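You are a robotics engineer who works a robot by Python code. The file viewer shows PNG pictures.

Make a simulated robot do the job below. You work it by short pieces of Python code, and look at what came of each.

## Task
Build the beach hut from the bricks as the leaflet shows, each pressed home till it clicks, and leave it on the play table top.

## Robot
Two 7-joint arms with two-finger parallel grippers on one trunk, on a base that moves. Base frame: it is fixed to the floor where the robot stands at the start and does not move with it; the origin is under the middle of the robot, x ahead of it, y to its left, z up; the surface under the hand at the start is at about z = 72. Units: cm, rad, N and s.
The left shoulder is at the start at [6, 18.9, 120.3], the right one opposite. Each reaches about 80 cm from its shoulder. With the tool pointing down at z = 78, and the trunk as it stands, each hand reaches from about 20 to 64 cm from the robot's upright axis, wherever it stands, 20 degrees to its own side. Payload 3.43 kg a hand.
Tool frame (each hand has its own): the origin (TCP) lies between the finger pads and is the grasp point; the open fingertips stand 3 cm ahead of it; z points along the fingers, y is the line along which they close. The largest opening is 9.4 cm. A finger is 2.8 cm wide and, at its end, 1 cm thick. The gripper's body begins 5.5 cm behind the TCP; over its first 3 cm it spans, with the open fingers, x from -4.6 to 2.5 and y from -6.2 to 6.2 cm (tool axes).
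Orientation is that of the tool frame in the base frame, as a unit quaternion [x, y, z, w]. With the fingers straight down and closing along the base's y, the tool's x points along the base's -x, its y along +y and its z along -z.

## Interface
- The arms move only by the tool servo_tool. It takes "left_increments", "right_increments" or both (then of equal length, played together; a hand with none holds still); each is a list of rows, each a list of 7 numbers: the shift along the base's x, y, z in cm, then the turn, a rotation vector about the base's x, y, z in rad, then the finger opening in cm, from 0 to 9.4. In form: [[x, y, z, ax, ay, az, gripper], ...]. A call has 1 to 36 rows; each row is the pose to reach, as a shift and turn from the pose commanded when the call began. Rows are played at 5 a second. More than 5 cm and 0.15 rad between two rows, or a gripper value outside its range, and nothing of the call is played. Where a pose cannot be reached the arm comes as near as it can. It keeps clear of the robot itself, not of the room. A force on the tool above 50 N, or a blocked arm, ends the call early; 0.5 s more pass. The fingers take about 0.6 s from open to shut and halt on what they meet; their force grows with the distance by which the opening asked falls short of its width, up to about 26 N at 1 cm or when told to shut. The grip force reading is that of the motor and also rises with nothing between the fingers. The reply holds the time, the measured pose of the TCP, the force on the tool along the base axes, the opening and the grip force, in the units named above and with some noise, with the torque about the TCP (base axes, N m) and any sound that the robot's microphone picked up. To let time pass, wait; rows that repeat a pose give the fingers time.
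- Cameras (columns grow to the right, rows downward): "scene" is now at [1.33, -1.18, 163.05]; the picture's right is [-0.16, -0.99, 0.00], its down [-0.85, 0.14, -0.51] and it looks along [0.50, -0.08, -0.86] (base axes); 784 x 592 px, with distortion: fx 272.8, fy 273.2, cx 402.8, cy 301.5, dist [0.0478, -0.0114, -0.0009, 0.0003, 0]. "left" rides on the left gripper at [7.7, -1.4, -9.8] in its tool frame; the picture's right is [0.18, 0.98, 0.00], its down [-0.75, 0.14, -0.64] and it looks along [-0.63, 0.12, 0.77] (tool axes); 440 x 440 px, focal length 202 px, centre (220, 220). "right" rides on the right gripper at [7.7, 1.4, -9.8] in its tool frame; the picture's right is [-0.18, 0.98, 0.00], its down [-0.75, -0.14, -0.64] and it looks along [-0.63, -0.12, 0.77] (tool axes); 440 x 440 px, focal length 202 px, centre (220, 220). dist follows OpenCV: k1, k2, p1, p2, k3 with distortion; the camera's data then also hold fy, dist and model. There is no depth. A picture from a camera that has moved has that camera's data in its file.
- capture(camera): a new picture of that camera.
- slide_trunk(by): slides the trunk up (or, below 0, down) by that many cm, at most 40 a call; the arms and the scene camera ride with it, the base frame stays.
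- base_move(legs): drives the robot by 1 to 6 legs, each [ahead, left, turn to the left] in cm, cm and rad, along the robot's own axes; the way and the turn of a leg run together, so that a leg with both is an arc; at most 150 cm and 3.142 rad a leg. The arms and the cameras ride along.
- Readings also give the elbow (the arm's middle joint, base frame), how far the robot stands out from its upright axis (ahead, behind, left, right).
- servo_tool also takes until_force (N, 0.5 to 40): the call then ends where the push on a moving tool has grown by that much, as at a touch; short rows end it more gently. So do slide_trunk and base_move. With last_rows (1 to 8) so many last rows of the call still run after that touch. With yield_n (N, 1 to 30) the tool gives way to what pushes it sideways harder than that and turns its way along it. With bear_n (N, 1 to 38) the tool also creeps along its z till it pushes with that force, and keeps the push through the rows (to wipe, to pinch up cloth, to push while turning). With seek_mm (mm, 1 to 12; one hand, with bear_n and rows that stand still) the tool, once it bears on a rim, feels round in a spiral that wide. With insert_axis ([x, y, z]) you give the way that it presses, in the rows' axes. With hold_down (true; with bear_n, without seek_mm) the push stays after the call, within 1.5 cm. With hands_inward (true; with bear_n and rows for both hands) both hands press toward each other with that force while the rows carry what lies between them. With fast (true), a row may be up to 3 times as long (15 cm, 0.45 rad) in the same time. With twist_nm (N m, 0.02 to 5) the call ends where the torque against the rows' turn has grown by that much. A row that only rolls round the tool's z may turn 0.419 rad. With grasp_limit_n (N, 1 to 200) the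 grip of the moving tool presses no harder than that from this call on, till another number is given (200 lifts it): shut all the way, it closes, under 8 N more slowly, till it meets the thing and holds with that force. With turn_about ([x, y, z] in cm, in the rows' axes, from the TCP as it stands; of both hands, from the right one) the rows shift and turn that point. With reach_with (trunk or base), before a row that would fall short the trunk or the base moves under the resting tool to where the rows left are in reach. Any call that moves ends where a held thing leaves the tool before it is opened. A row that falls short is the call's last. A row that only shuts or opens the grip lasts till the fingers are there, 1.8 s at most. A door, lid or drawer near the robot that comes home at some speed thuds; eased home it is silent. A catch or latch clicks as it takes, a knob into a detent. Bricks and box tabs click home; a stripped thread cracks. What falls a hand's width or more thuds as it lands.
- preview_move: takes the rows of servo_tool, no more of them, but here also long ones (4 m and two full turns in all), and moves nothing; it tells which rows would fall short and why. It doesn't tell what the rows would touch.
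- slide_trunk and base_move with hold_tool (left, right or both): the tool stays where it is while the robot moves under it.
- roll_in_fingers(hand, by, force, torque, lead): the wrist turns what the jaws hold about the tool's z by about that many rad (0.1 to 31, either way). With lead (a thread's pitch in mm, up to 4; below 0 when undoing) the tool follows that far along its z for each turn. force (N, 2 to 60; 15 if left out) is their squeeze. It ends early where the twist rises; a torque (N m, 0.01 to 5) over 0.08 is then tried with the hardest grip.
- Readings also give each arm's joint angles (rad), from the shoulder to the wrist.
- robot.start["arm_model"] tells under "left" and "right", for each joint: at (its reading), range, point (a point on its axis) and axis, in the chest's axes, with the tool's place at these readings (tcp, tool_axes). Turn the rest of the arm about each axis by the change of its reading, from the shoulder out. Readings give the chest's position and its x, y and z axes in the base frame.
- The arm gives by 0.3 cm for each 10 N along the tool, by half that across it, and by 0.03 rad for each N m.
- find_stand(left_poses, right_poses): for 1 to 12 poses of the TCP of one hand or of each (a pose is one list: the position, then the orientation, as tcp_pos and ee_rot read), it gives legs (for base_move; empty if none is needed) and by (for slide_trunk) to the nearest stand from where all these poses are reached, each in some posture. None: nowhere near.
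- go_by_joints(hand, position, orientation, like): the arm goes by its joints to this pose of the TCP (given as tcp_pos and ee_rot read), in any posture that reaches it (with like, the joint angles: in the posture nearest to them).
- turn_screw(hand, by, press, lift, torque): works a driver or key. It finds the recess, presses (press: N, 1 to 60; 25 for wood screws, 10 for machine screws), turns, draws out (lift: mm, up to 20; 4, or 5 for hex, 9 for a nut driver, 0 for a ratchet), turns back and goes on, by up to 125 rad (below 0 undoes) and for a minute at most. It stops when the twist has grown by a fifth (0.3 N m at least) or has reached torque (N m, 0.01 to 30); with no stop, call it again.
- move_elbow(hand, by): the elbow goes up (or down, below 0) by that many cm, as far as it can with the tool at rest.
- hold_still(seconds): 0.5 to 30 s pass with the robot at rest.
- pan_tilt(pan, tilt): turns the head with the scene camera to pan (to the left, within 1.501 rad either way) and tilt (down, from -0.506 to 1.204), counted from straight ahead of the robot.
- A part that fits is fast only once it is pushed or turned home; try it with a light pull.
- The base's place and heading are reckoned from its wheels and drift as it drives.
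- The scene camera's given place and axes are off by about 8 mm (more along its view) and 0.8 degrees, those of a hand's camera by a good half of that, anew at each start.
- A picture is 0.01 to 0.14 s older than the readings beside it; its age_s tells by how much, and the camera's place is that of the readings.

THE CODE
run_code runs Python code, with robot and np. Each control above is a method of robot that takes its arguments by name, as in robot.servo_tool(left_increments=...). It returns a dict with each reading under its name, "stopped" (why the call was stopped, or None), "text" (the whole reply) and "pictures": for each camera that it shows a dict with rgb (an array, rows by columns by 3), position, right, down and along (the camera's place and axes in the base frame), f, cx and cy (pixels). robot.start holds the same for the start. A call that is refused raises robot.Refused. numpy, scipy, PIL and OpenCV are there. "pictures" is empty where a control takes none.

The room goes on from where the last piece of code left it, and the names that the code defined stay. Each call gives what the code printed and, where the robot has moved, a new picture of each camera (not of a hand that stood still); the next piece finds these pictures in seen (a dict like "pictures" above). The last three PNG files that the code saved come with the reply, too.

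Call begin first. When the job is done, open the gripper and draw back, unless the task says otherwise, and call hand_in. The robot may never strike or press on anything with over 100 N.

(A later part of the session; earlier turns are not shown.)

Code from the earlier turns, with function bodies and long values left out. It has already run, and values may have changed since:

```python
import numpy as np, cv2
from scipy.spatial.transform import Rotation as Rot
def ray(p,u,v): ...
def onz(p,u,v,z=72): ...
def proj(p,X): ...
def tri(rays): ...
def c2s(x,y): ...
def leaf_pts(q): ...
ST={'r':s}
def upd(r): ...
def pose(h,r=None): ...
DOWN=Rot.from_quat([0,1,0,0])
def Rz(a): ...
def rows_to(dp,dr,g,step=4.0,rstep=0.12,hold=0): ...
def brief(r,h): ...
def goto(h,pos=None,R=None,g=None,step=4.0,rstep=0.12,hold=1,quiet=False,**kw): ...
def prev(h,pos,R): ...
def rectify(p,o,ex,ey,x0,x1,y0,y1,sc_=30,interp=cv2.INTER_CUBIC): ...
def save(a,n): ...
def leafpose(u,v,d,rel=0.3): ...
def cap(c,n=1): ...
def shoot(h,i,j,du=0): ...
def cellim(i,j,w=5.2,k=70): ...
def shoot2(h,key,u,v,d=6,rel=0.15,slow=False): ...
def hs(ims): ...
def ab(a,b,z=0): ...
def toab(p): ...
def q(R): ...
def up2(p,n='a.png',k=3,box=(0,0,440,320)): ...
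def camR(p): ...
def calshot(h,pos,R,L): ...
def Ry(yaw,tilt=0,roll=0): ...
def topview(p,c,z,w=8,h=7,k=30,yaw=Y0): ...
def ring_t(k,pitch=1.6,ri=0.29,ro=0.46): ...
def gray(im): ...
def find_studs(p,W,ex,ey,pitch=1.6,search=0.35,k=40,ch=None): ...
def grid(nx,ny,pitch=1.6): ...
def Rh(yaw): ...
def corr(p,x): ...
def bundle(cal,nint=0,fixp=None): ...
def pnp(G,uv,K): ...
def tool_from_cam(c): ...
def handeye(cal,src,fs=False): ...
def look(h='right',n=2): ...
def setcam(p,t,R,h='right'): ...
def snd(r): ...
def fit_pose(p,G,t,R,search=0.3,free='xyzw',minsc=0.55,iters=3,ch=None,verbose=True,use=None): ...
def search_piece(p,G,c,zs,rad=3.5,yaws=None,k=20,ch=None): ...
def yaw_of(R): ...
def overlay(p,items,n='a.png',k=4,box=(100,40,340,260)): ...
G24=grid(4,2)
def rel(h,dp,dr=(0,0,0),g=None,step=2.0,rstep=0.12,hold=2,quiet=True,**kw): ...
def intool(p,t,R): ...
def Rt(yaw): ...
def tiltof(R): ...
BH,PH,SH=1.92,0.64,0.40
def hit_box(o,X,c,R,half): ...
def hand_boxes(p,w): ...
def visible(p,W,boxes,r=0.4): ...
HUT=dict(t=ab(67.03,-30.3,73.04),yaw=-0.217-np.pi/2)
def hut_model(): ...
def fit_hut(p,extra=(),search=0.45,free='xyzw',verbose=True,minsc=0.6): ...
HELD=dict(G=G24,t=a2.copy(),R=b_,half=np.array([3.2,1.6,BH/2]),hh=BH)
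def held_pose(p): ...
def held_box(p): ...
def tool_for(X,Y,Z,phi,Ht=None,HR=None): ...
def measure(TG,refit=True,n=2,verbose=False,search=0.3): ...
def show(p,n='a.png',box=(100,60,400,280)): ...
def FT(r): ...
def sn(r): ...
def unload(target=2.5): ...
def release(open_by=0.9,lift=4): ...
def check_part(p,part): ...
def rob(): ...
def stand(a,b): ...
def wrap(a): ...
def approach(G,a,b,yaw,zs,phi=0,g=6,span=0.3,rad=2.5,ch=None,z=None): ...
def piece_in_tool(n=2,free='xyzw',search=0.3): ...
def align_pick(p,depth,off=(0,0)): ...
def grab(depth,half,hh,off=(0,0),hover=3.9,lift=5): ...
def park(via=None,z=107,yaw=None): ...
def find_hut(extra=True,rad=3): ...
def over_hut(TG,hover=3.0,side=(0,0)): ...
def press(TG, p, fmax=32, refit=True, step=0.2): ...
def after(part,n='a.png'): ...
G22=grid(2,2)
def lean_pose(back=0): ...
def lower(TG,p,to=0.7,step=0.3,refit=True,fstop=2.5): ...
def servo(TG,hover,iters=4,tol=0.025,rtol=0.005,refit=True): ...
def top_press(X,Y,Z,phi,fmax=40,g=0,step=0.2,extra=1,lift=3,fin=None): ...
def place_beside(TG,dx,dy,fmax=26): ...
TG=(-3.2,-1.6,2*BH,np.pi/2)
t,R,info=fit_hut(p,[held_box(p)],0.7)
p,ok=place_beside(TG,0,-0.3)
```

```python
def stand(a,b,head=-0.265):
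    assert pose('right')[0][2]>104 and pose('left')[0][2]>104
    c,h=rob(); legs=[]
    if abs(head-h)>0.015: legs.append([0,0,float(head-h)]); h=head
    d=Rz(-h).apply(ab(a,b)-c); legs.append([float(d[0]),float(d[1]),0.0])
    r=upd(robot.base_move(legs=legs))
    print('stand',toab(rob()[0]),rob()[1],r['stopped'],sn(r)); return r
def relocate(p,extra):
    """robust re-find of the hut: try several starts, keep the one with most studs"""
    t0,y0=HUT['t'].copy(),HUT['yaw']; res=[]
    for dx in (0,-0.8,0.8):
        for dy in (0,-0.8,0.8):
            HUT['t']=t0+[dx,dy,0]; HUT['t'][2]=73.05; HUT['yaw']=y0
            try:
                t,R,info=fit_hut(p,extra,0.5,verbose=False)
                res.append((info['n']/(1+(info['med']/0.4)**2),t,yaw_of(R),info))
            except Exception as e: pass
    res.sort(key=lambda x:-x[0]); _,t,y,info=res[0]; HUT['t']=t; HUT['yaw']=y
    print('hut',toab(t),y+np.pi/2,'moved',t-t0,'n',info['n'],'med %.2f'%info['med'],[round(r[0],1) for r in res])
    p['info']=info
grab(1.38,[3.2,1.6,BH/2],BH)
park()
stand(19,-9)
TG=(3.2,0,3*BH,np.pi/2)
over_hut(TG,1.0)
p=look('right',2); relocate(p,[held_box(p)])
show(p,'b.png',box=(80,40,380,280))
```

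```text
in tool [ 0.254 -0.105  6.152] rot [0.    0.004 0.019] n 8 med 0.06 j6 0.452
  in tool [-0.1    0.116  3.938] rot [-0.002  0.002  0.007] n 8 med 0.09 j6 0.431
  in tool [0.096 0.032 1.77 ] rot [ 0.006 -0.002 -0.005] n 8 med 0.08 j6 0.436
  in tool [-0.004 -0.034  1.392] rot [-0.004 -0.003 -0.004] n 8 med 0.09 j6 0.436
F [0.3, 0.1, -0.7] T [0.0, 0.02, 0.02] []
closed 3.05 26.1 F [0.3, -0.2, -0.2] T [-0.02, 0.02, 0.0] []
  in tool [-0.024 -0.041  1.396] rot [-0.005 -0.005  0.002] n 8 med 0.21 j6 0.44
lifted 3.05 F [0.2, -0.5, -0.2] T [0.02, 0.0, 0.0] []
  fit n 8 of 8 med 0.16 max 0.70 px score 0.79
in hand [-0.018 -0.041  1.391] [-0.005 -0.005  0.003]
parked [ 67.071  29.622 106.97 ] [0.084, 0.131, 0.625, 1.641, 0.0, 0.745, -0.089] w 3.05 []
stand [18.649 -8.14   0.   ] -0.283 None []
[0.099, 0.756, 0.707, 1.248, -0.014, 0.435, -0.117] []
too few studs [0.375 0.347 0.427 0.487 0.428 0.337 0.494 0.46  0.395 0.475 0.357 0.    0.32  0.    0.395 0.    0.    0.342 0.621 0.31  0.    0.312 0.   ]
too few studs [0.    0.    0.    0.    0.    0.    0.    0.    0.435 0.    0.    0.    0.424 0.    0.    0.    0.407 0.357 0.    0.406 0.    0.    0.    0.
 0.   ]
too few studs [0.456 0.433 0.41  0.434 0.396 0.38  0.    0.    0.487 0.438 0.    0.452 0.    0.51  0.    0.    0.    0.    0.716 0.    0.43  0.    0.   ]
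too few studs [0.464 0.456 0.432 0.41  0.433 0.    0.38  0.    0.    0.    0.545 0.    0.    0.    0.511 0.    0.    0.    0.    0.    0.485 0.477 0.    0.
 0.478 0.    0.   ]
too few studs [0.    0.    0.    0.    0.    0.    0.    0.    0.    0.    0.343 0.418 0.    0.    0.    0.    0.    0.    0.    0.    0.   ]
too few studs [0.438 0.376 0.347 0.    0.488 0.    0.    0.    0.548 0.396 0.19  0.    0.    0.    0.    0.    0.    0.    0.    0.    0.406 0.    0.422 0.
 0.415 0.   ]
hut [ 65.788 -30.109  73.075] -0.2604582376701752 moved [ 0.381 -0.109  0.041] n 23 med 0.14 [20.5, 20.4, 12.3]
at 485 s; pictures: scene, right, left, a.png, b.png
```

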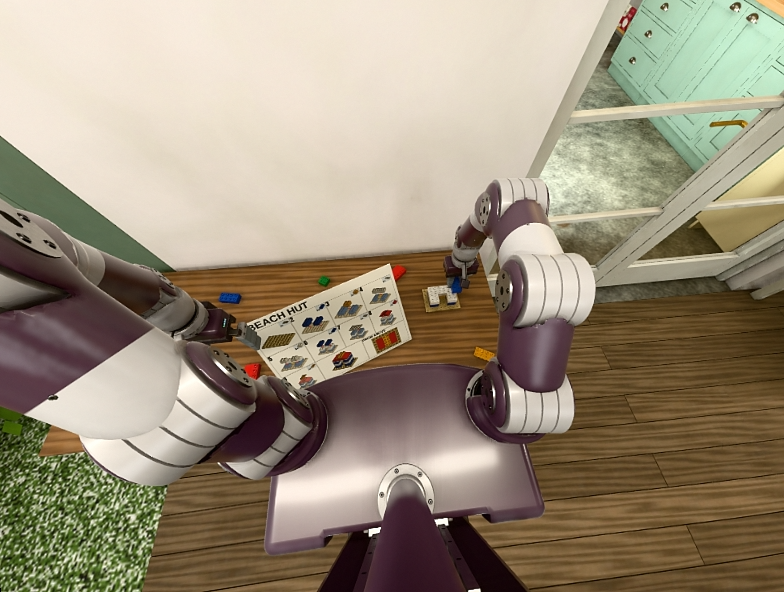

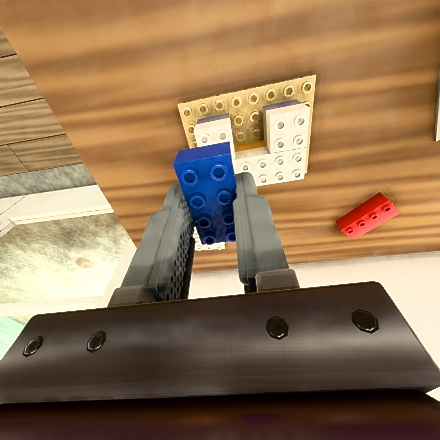

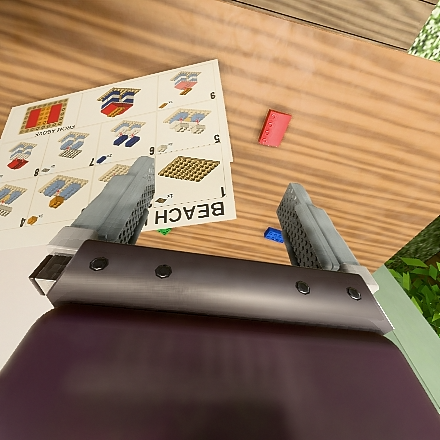

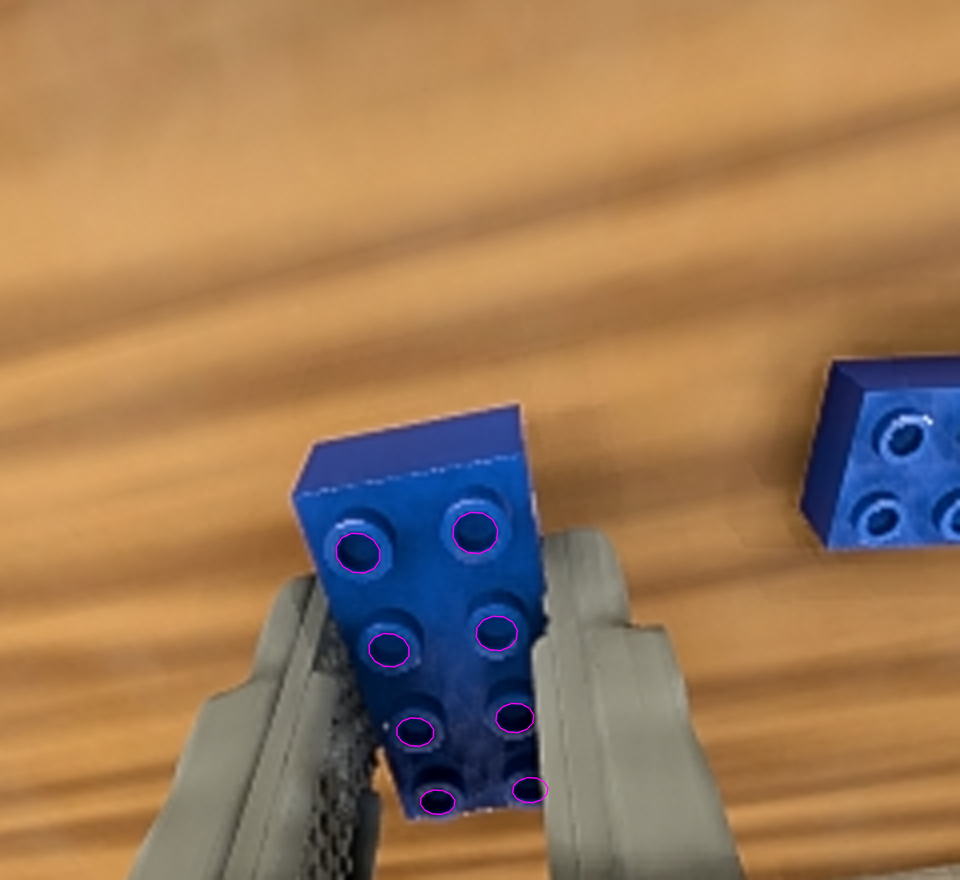

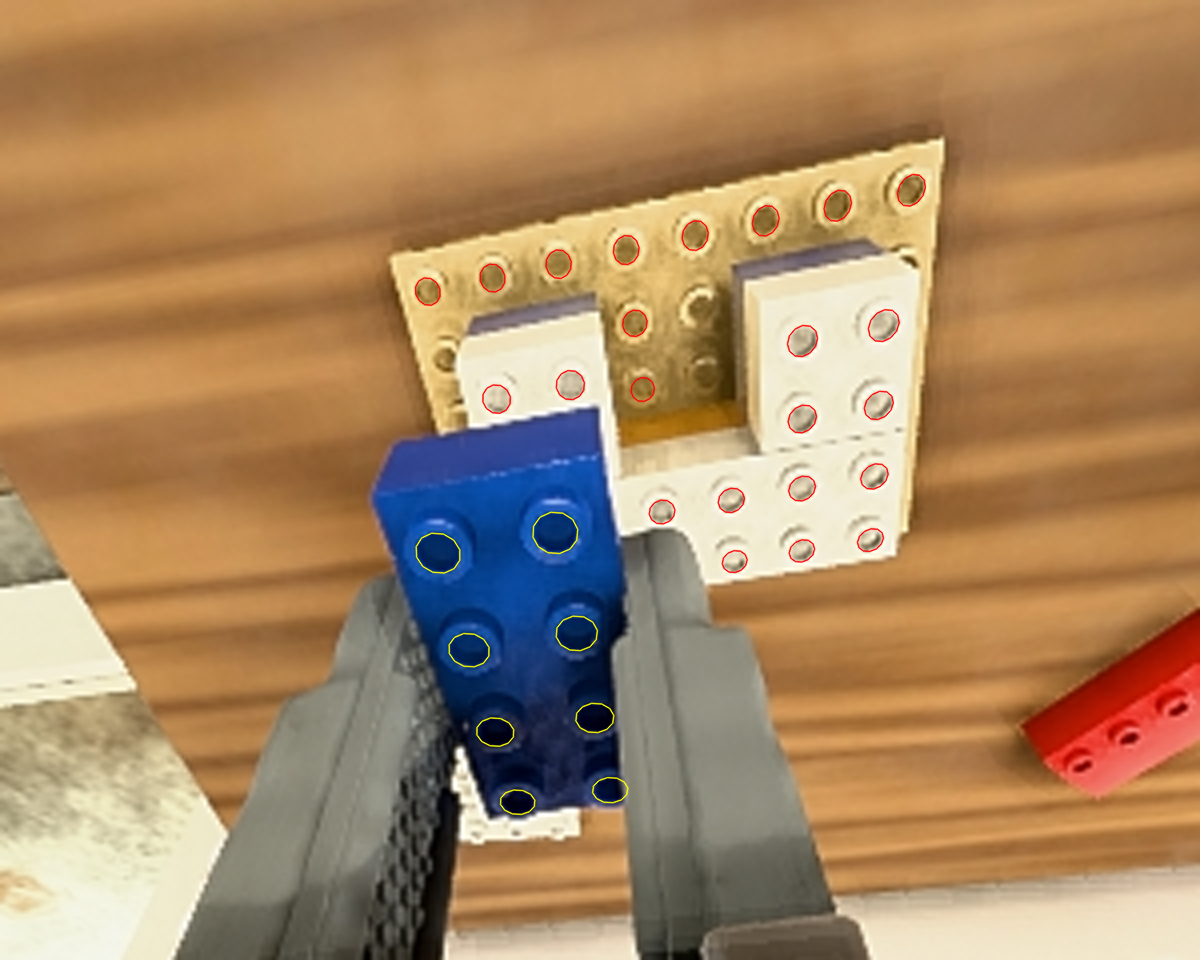

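```python
p=servo(TG,2.5,2,tol=0.12,rtol=0.01)
p=servo(TG,0.75,6,tol=0.03,rtol=0.005)
p,ok=press(TG,p,fmax=29); print(ok)
if ok:
    release(0.8)
    after(('blue3',3.2,0,3*BH,2,4,BH,grid(2,4)))
else: show(p)
```

```text
err [ 0.078 -0.561  5.976] rot [-0.001  0.001  0.005] hutn 23 med 0.14 | inhand d [-0.006 -0.001  0.013] yaw 0.0010 n 8
err [-0.012 -0.091  2.452] rot [0.004 0.001 0.002] hutn 19 med 0.12 | inhand d [-0.004  0.002  0.01 ] yaw 0.0016 n 8
err [-0.012 -0.091  2.452] rot [0.004 0.001 0.002] hutn 19 med 0.12 | inhand d [-0.004  0.002  0.01 ] yaw 0.0015 n 8
err [-0.001  0.001  0.751] rot [0.004 0.001 0.003] hutn 18 med 0.15 | inhand d [0.004 0.003 0.003] yaw 0.0023 n 8
F [-0.5, -0.3, -0.1] T [-0.01, 0.0, 0.03] []
err [-0.026 -0.02   0.465] rot [0.004 0.001 0.002] hutn 19 med 0.13 | inhand d [0.006 0.005 0.   ] yaw 0.0017 n 8
F [-0.2, -0.3, 1.2] T [-0.02, 0.05, -0.02] []
err [-0.011  0.025  0.336] rot [ 0.004  0.    -0.001] hutn 19 med 0.12 | inhand d [ 0.008  0.004 -0.003] yaw 0.0022 n 8
F [-1.0, 0.2, 3.2] T [0.02, 0.02, 0.0] []
err [-0.011  0.028  0.31 ] rot [ 0.004  0.002 -0.001] hutn 19 med 0.13 | inhand d [ 0.006  0.004 -0.001] yaw 0.0014 n 8
F [-3.2, 0.1, 8.6] T [-0.02, 0.09, 0.01] []
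err [-0.012  0.028  0.299] rot [ 0.002  0.001 -0.001] hutn 19 med 0.14 | inhand d [ 0.007  0.005 -0.003] yaw 0.0012 n 8
F [-1.3, -1.7, 13.4] T [-0.06, 0.05, 0.02] []
err [-0.009  0.029  0.285] rot [ 0.001 -0.002 -0.001] hutn 18 med 0.15 | inhand d [ 0.006  0.005 -0.002] yaw 0.0012 n 8
F [-1.1, 0.7, 15.6] T [0.06, 0.06, 0.01] []
err [-0.009  0.025  0.274] rot [ 0.002 -0.002 -0.001] hutn 18 med 0.16 | inhand d [ 0.007  0.004 -0.003] yaw 0.0014 n 8
F [-1.3, 1.5, 19.7] T [0.04, 0.04, 0.05] []
err [-0.009  0.027  0.245] rot [ 0.001 -0.003 -0.001] hutn 17 med 0.16 | inhand d [ 0.007  0.003 -0.003] yaw 0.0018 n 8
F [-2.2, 1.3, 18.9] T [0.05, 0.07, 0.0] ['heard: click']
err [-0.008  0.023 -0.018] rot [ 0.001 -0.003 -0.001] hutn 18 med 0.13 | inhand d [ 0.014  0.005 -0.017] yaw 0.0018 n 8
True
  unload F [0.6, 1.8, 5.3] T [-0.01, -0.06, 0.0] []
  unload F [0.9, 0.2, 3.2] T [-0.03, -0.06, 0.04] []
  open 3.86 F [-0.4, 0.4, -0.4] T [-0.03, 0.05, -0.01] []
  lift F [0.0, -0.4, 0.5] T [-0.04, -0.01, -0.05] []
  fit n 26 of 29 med 0.14 max 0.35 px score 0.86
[ 65.896 -30.09   73.031] -0.2583661980267098
  check blue3 off [-0.001  0.02  -0.039] yaw 0.0010 n 8 med 0.14
at 499 s; pictures: scene, right, a.png
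```

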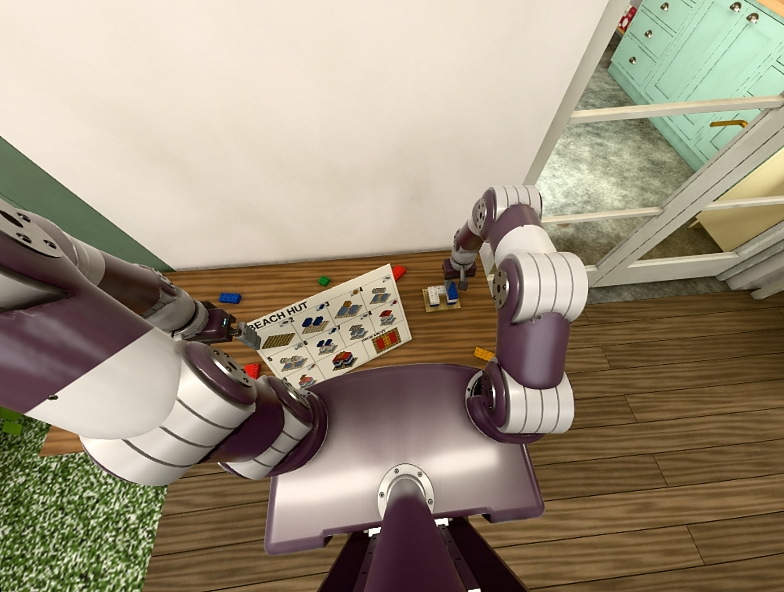

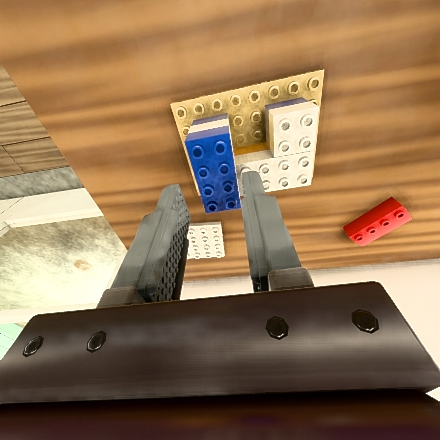

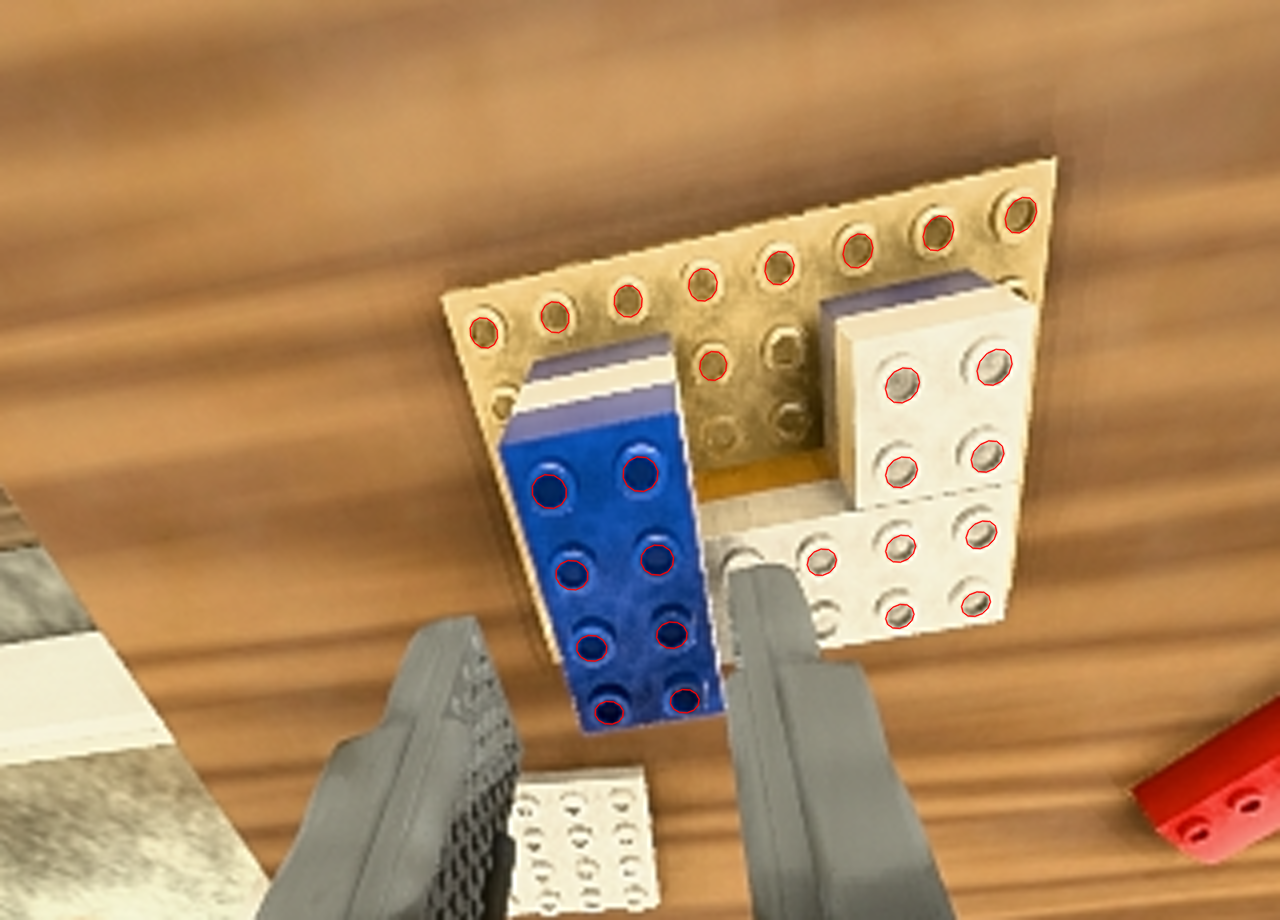

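```python
park()
stand(26,53)
approach(G24,76.2,47.0,1.35,74.32,g=4.6);
```

```text
parked [ 59.792 -31.881 106.91 ] [0.089, 0.119, 0.616, 1.67, 0.007, 0.738, -0.091] w 3.86 []
stand [26.003 52.3    0.   ] -0.275 None []
[-0.332, 1.117, 0.531, 0.939, 0.009, 0.557, -1.059] [] None
  fit n 8 of 8 med 0.11 max 0.15 px score 0.85
search 0.74 piece [77.123 46.464 74.445] yaw 1.336089573185715
at 511 s; pictures: scene, right, left, a.png
```

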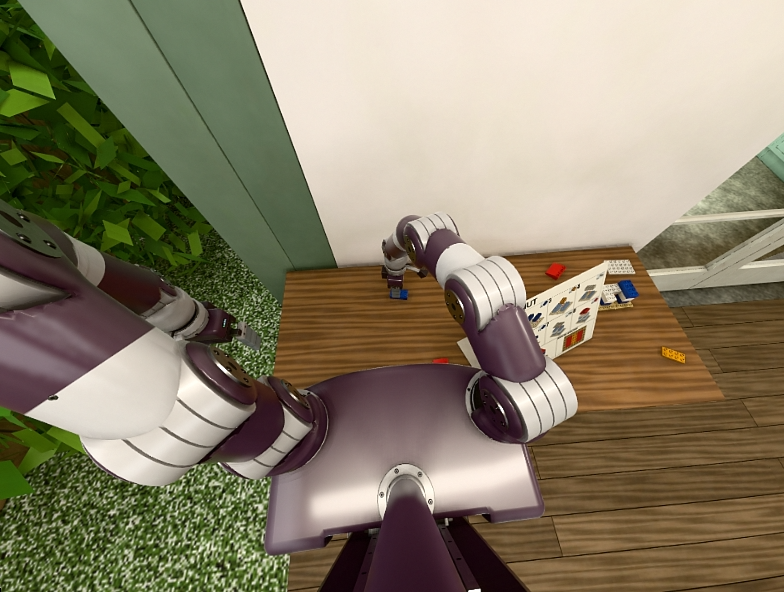

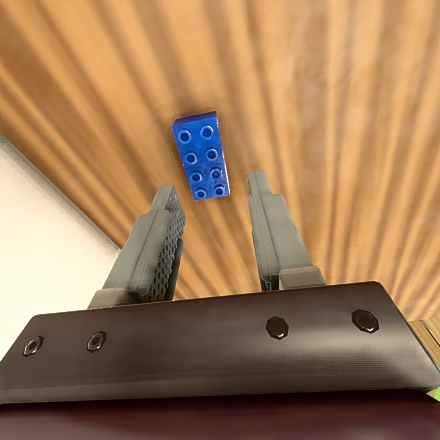

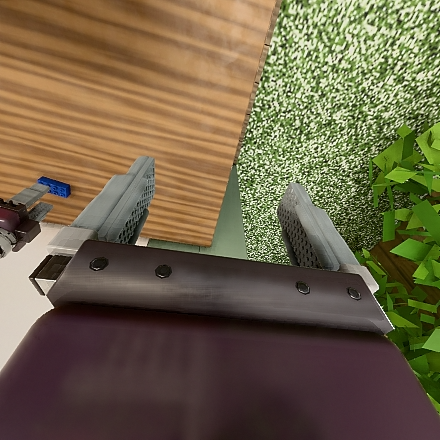

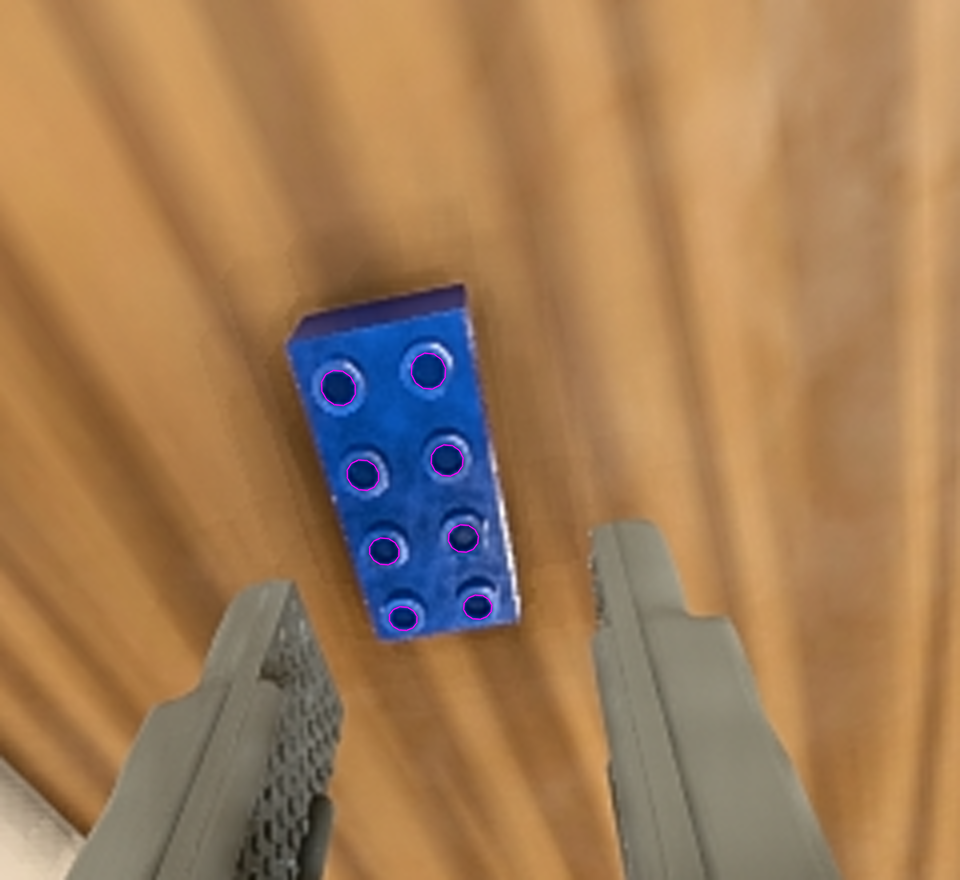

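```python
import io,contextlib
_rel=relocate
def relocate(p,extra):
    f=io.StringIO()
    with contextlib.redirect_stdout(f): _rel(p,extra)
    print(f.getvalue().strip().split('\n')[-1])
grab(1.38,[3.2,1.6,BH/2],BH)
park()
stand(20,-9)
TG=(-3.2,0,3*BH,np.pi/2)
over_hut(TG,1.0)
p=look('right',2); relocate(p,[held_box(p)])
show(p,'b.png',box=(60,40,360,280))
```

```text
in tool [ 0.773 -0.782  6.154] rot [0.006 0.002 0.018] n 8 med 0.12 j6 0.557
  in tool [0.033 0.123 3.965] rot [-0.006  0.001 -0.003] n 8 med 0.10 j6 0.548
  in tool [-0.032  0.039  1.696] rot [ 0.003 -0.004 -0.004] n 8 med 0.09 j6 0.559
  in tool [-0.005 -0.032  1.428] rot [0.    0.006 0.005] n 8 med 0.16 j6 0.539
F [-0.1, -0.5, -0.2] T [0.02, 0.01, 0.01] []
closed 3.03 26.3 F [-0.2, 0.3, 0.3] T [0.03, 0.01, -0.01] []
  in tool [-0.032 -0.034  1.433] rot [0.001 0.004 0.006] n 8 med 0.15 j6 0.541
lifted 3.03 F [-0.2, 0.0, -0.1] T [0.01, 0.0, 0.0] []
  fit n 8 of 8 med 0.14 max 0.52 px score 0.76
in hand [-0.036 -0.036  1.44 ] [0.001 0.004 0.006]
parked [ 67.228  28.94  107.   ] [0.093, 0.124, 0.6, 1.689, -0.01, 0.723, -0.079] w 3.03 []
stand [20.398 -9.565  0.   ] -0.272 None []
[-0.073, 0.714, 0.721, 1.33, 0.021, 0.374, 0.028] []
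hut [ 65.724 -30.99   73.144] -0.2618805696976765 moved [-0.381 -0.833  0.112] n 20 med 0.15 [17.7, 17.7, 10.2]
at 528 s; pictures: scene, right, left, a.png, b.png
```

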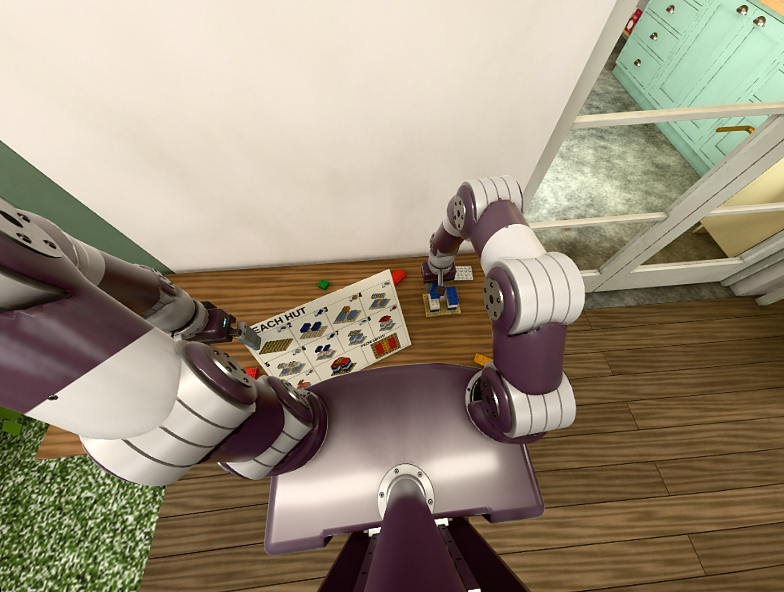

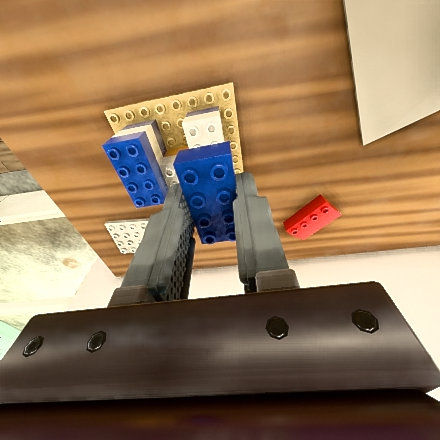

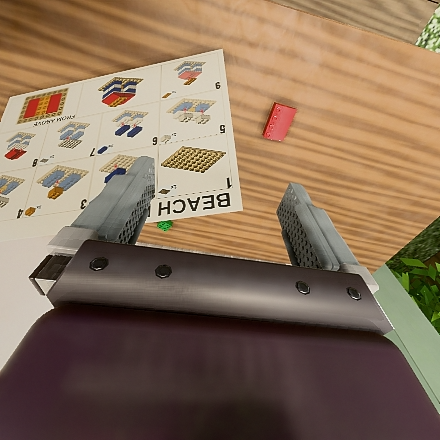

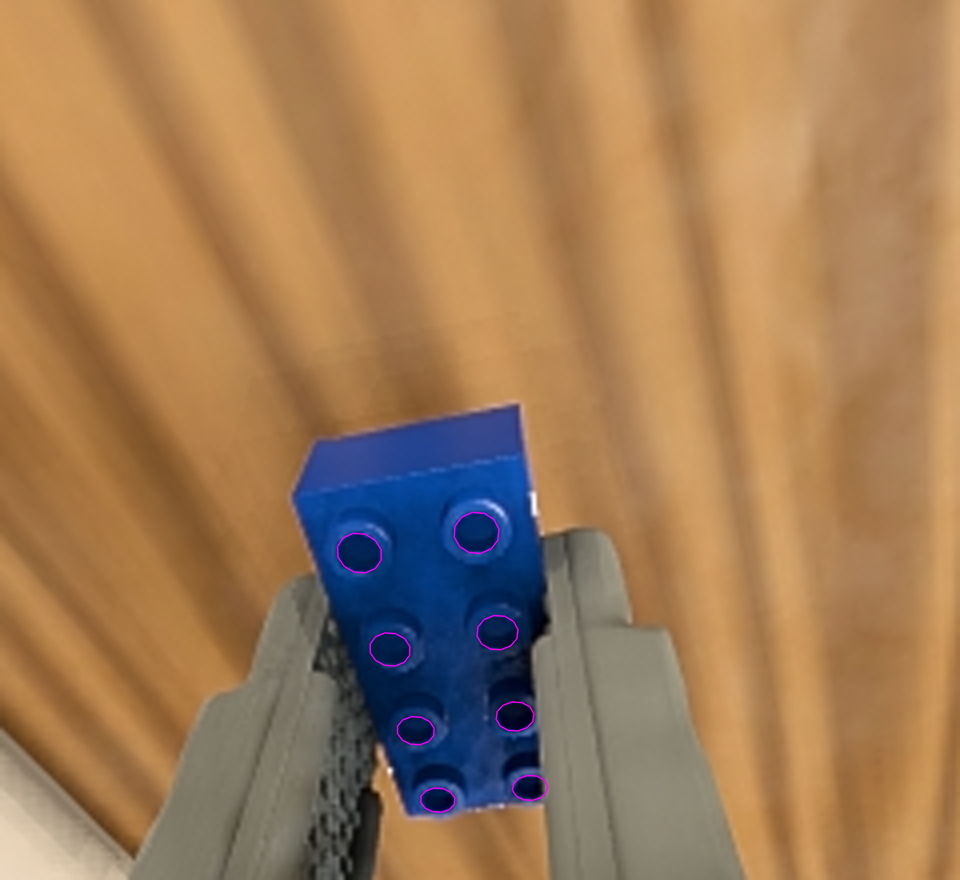

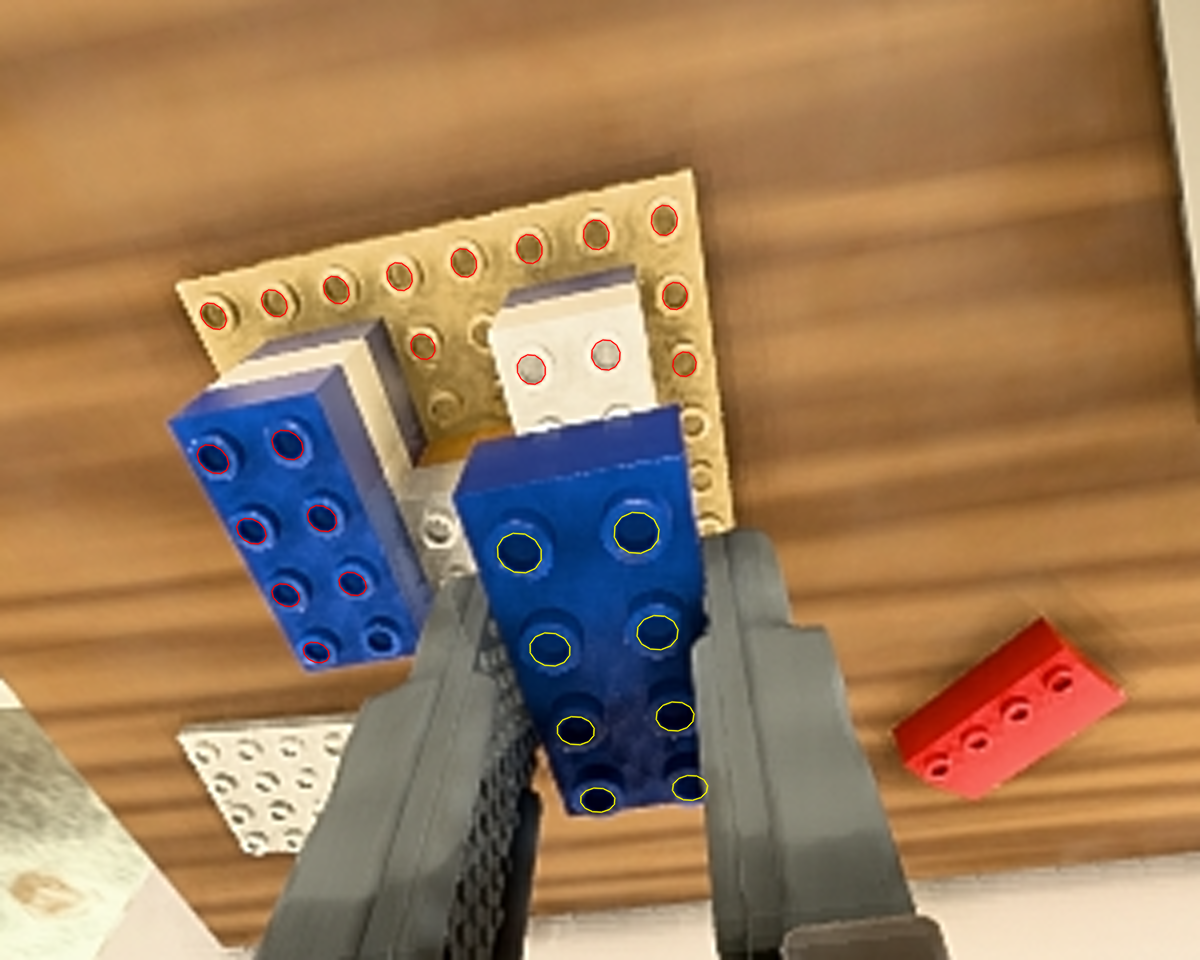

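```python
p=servo(TG,2.5,2,tol=0.12,rtol=0.01)
p=servo(TG,0.75,6,tol=0.03,rtol=0.005)
p,ok=press(TG,p,fmax=29); print(ok)
if ok:
    release(0.8)
    after(('blue4',-3.2,0,3*BH,2,4,BH,grid(2,4)))
    goto('right',ab(72,-33,92),Ry(0.2),g=9.4,step=3)
    p=look('right',2)
    save(topview(p,ab(78,-30),73,w=22,h=14,k=25),'b.png')
else: show(p)
```

```text
err [-0.648  0.113  6.082] rot [0.008 0.001 0.006] hutn 20 med 0.15 | inhand d [-0.005  0.001  0.008] yaw -0.0024 n 8
err [-0.048 -0.066  2.367] rot [ 0.002 -0.004 -0.003] hutn 19 med 0.13 | inhand d [-0.008 -0.002  0.008] yaw -0.0024 n 8
err [-0.048 -0.066  2.367] rot [ 0.002 -0.004 -0.003] hutn 19 med 0.12 | inhand d [-0.007 -0.001  0.006] yaw -0.0024 n 8
err [ 0.088 -0.055  0.739] rot [ 0.003 -0.004 -0.003] hutn 18 med 0.13 | inhand d [-0.002 -0.003 -0.001] yaw -0.0021 n 8
err [-0.025  0.031  0.747] rot [-0.     0.01  -0.004] hutn 18 med 0.15 | inhand d [-0.002 -0.004 -0.001] yaw -0.0023 n 8
err [0.019 0.018 0.772] rot [ 0.004 -0.001 -0.004] hutn 20 med 0.11 | inhand d [-0.003 -0.004  0.002] yaw -0.0020 n 8
F [0.1, 0.0, 0.1] T [-0.01, 0.02, -0.02] []
err [-0.014 -0.01   0.581] rot [ 0.005 -0.001 -0.004] hutn 18 med 0.14 | inhand d [-0.001 -0.003 -0.002] yaw -0.0024 n 8
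F [0.5, 0.3, -0.2] T [-0.02, 0.01, -0.02] []
err [0.004 0.012 0.376] rot [ 0.004 -0.    -0.003] hutn 18 med 0.13 | inhand d [-0.    -0.003 -0.003] yaw -0.0027 n 8
F [-0.7, 1.1, 4.6] T [0.01, 0.0, -0.13] []
err [0.003 0.012 0.34 ] rot [ 0.001 -0.001 -0.001] hutn 18 med 0.17 | inhand d [-0.    -0.003 -0.003] yaw -0.0026 n 8
F [-0.7, -1.1, 9.2] T [-0.05, 0.08, -0.02] []
err [0.002 0.013 0.322] rot [-0.    -0.001 -0.002] hutn 18 med 0.15 | inhand d [-0.002 -0.002 -0.004] yaw -0.0026 n 8
F [-1.7, -1.6, 14.2] T [-0.1, 0.06, -0.09] []
err [0.    0.018 0.297] rot [-0.002  0.    -0.002] hutn 18 med 0.17 | inhand d [-0.001 -0.002 -0.004] yaw -0.0028 n 8
F [-2.6, 0.7, 20.4] T [0.03, 0.1, -0.05] []
err [0.004 0.021 0.28 ] rot [-0.    -0.001 -0.003] hutn 18 med 0.16 | inhand d [-0.001 -0.003 -0.004] yaw -0.0028 n 8
F [-2.7, 0.2, 22.8] T [0.09, 0.1, -0.02] []
err [0.007 0.015 0.264] rot [ 0.    -0.003 -0.003] hutn 18 med 0.14 | inhand d [-0.003 -0.003 -0.001] yaw -0.0026 n 8
F [-1.6, 0.6, 20.0] T [0.0, 0.11, -0.05] ['heard: click']
err [ 0.     0.022 -0.007] rot [-0.001 -0.004 -0.003] hutn 18 med 0.15 | inhand d [-0.01  -0.004 -0.003] yaw -0.0042 n 8
True
  unload F [1.4, 0.5, 2.1] T [-0.04, 0.01, 0.06] []
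  open 3.86 F [0.0, 0.5, 0.6] T [-0.01, 0.02, 0.03] []
  lift F [0.1, 0.5, 0.7] T [0.01, -0.03, -0.02] []
  fit n 28 of 29 med 0.12 max 0.51 px score 0.86
[ 65.693 -30.945  73.106] -0.25681089568477344
  check blue4 off [ 0.004  0.012 -0.008] yaw -0.0010 n 8 med 0.08
right p [ 61.89 -49.06  91.82] rv [ 0.     0.    -0.042] F [0.7, 0.5, 0.5] T [0.02, -0.03, 0.01] w 9.4 gf 0.2 stop None
at 545 s; pictures: scene, right, a.png, b.png
```

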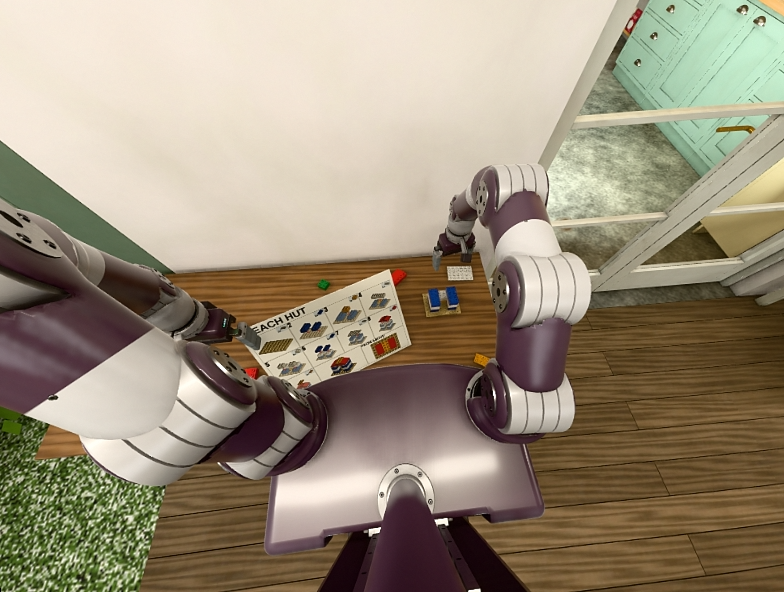

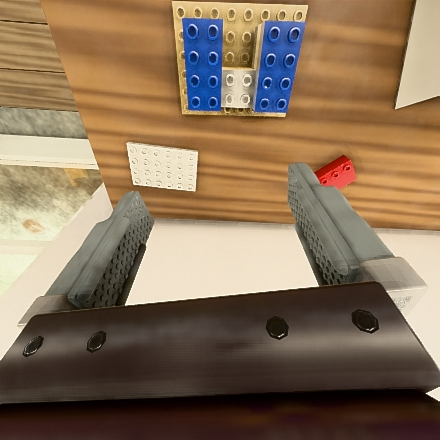

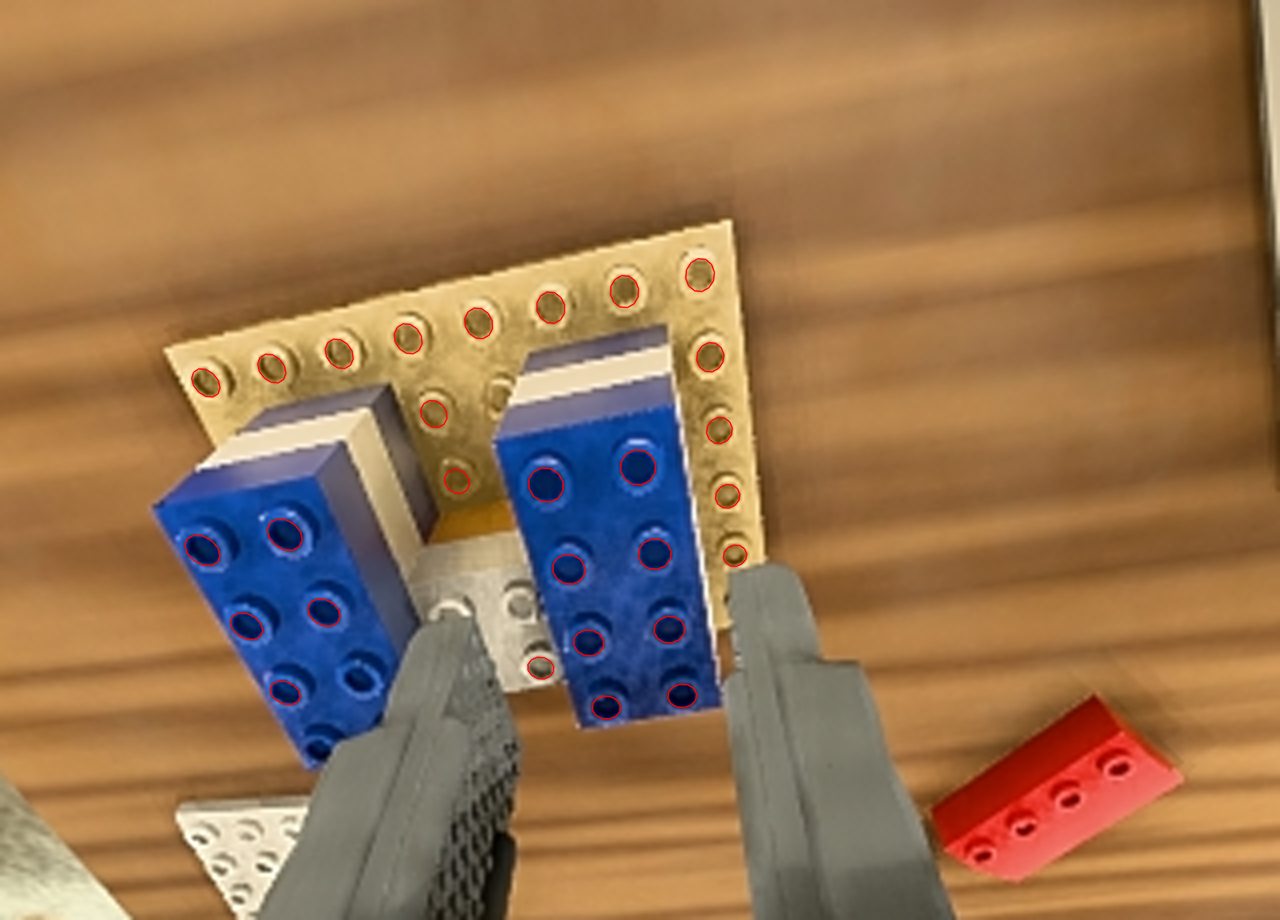

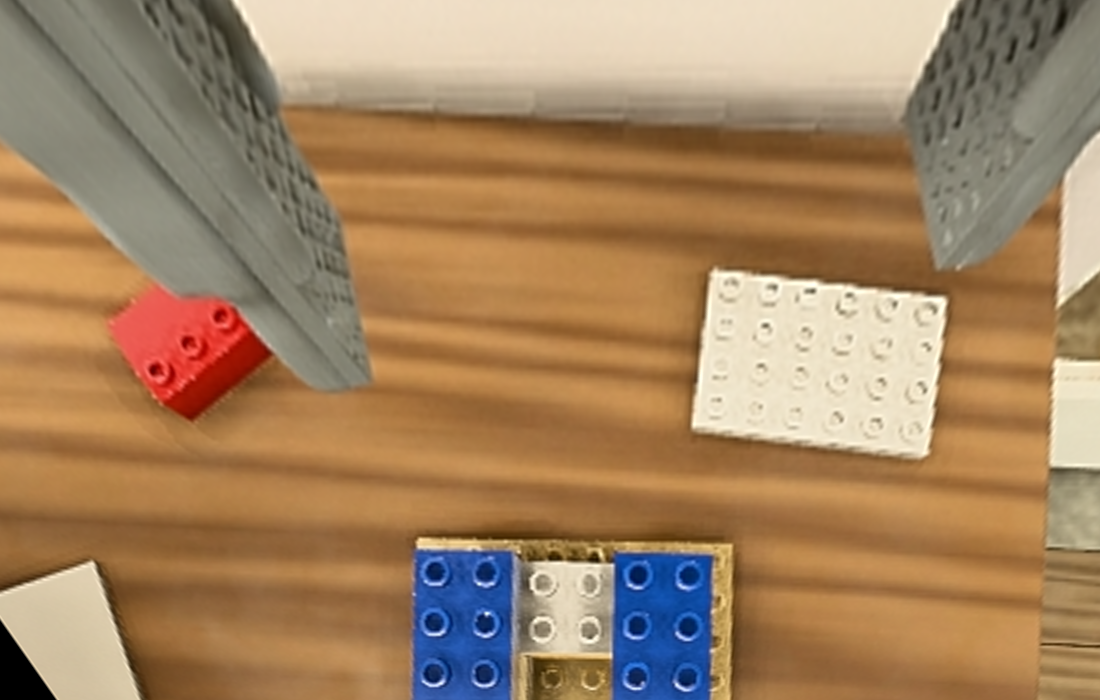

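```python
park()
stand(26.5,-11)
G46=grid(6,4)
approach(G46,77.5,-40.85,1.448,73.04,g=7.8,z=80.5);
```

```text
parked [ 61.644 -32.632 106.86 ] [0.08, 0.141, 0.592, 1.677, 0.012, 0.737, -0.096] w 9.4 []
stand [ 26.933 -11.405   0.   ] -0.273 None []
[0.183, 1.108, 0.525, 0.967, 0.0, 0.536, -1.665] [] None
  fit n 24 of 24 med 0.10 max 0.22 px score 0.90
search 0.79 piece [ 77.792 -40.958  73.067] yaw 1.4474166649298403
at 554 s; pictures: scene, right, left, a.png
```

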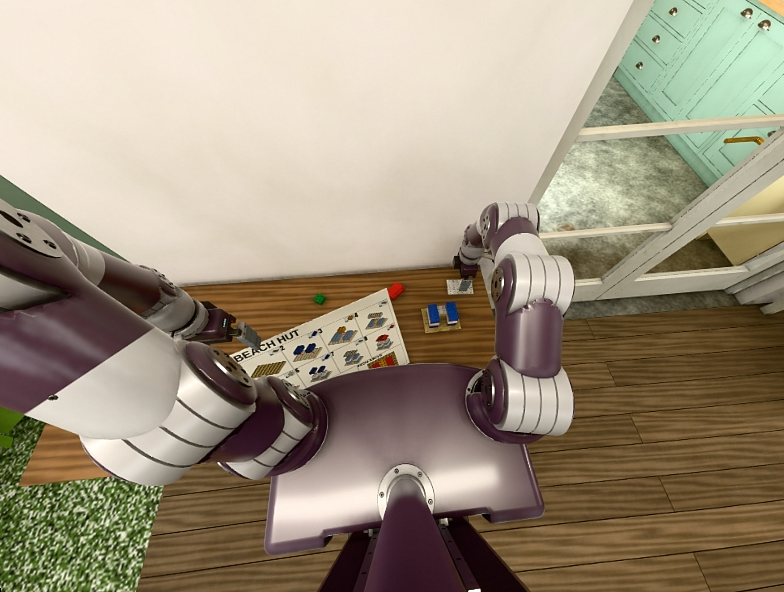

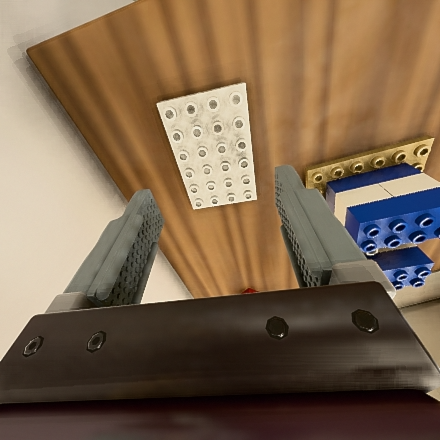

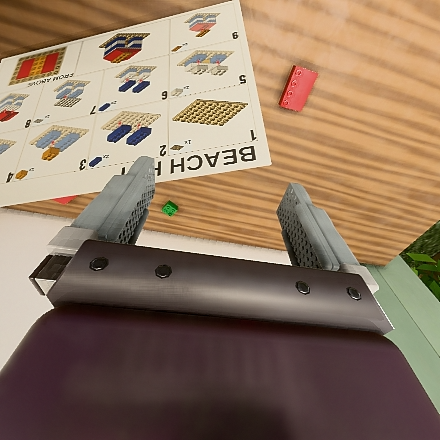

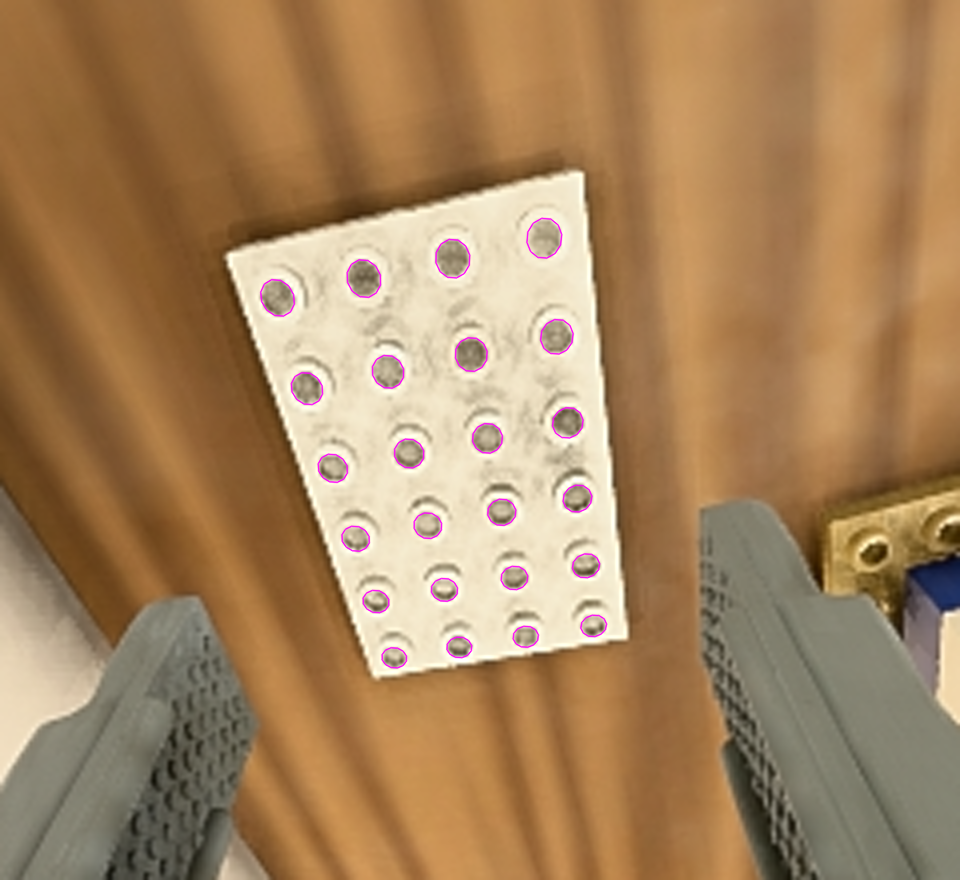

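```python
grab(2.04,[4.8,3.2,PH/2],PH,hover=4.0,lift=4)
assert 6.0<ST['r']['right_gripper_width']<6.5
rel('right',[0,0,10],step=2.5)
r=upd(robot.base_move(legs=[[-7,1.5,0]])); print(toab(rob()[0]),rob()[1],sn(r))
TG=(0,0,3*BH+PH,np.pi)
tt,RT=tool_for(TG[0],TG[1],TG[2]+6,TG[3])
r=goto('right',tt,RT,step=2.5,hold=2); print(r['right_joint angles'])
p=look('right',2); relocate(p,[held_box(p)])
show(p,'b.png',box=(80,20,380,280))
```

```text
in tool [ 0.508 -0.053  7.546] rot [-0.002  0.    -0.002] n 24 med 0.09 j6 0.536
  in tool [ 0.046 -0.075  3.995] rot [-0.002 -0.001 -0.001] n 24 med 0.08 j6 0.525
  in tool [-0.035  0.     2.384] rot [-0.002  0.    -0.003] n 24 med 0.07 j6 0.527
  in tool [0.091 0.041 1.947] rot [ 0.    -0.     0.007] n 24 med 0.08 j6 0.532
F [-0.4, 0.2, 0.3] T [-0.02, 0.0, -0.09] []
  in tool [0.001 0.02  1.954] rot [ 0.002 -0.    -0.001] n 24 med 0.06 j6 0.534
F [0.6, 0.4, -0.1] T [0.0, 0.02, -0.01] []
closed 6.26 25.6 F [0.8, -1.2, -0.2] T [-0.02, -0.01, 0.01] []
  in tool [ 0.005 -0.027  1.995] rot [ 0.004 -0.001 -0.002] n 24 med 0.09 j6 0.539
lifted 6.26 F [-0.2, -0.3, 0.4] T [0.03, -0.04, 0.02] []
  fit n 24 of 24 med 0.10 max 0.27 px score 0.91
in hand [ 0.003 -0.028  1.998] [ 0.004 -0.001 -0.002]
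[19.806 -9.587  0.   ] -0.276 []
right p [ 56.55 -45.65  87.32] rv [0.004 0.004 1.31 ] F [0.1, -1.3, 0.4] T [-0.01, 0.02, 0.02] w 6.26 gf 26.1 stop None
[0.021, 0.717, 0.682, 1.332, -0.003, 0.417, -1.606]
hut [ 65.748 -30.993  73.086] -0.25803612737617554 moved [ 0.042 -0.06  -0.02 ] n 10 med 0.19 [8.1]
at 566 s; pictures: scene, right, left, a.png, b.png
```

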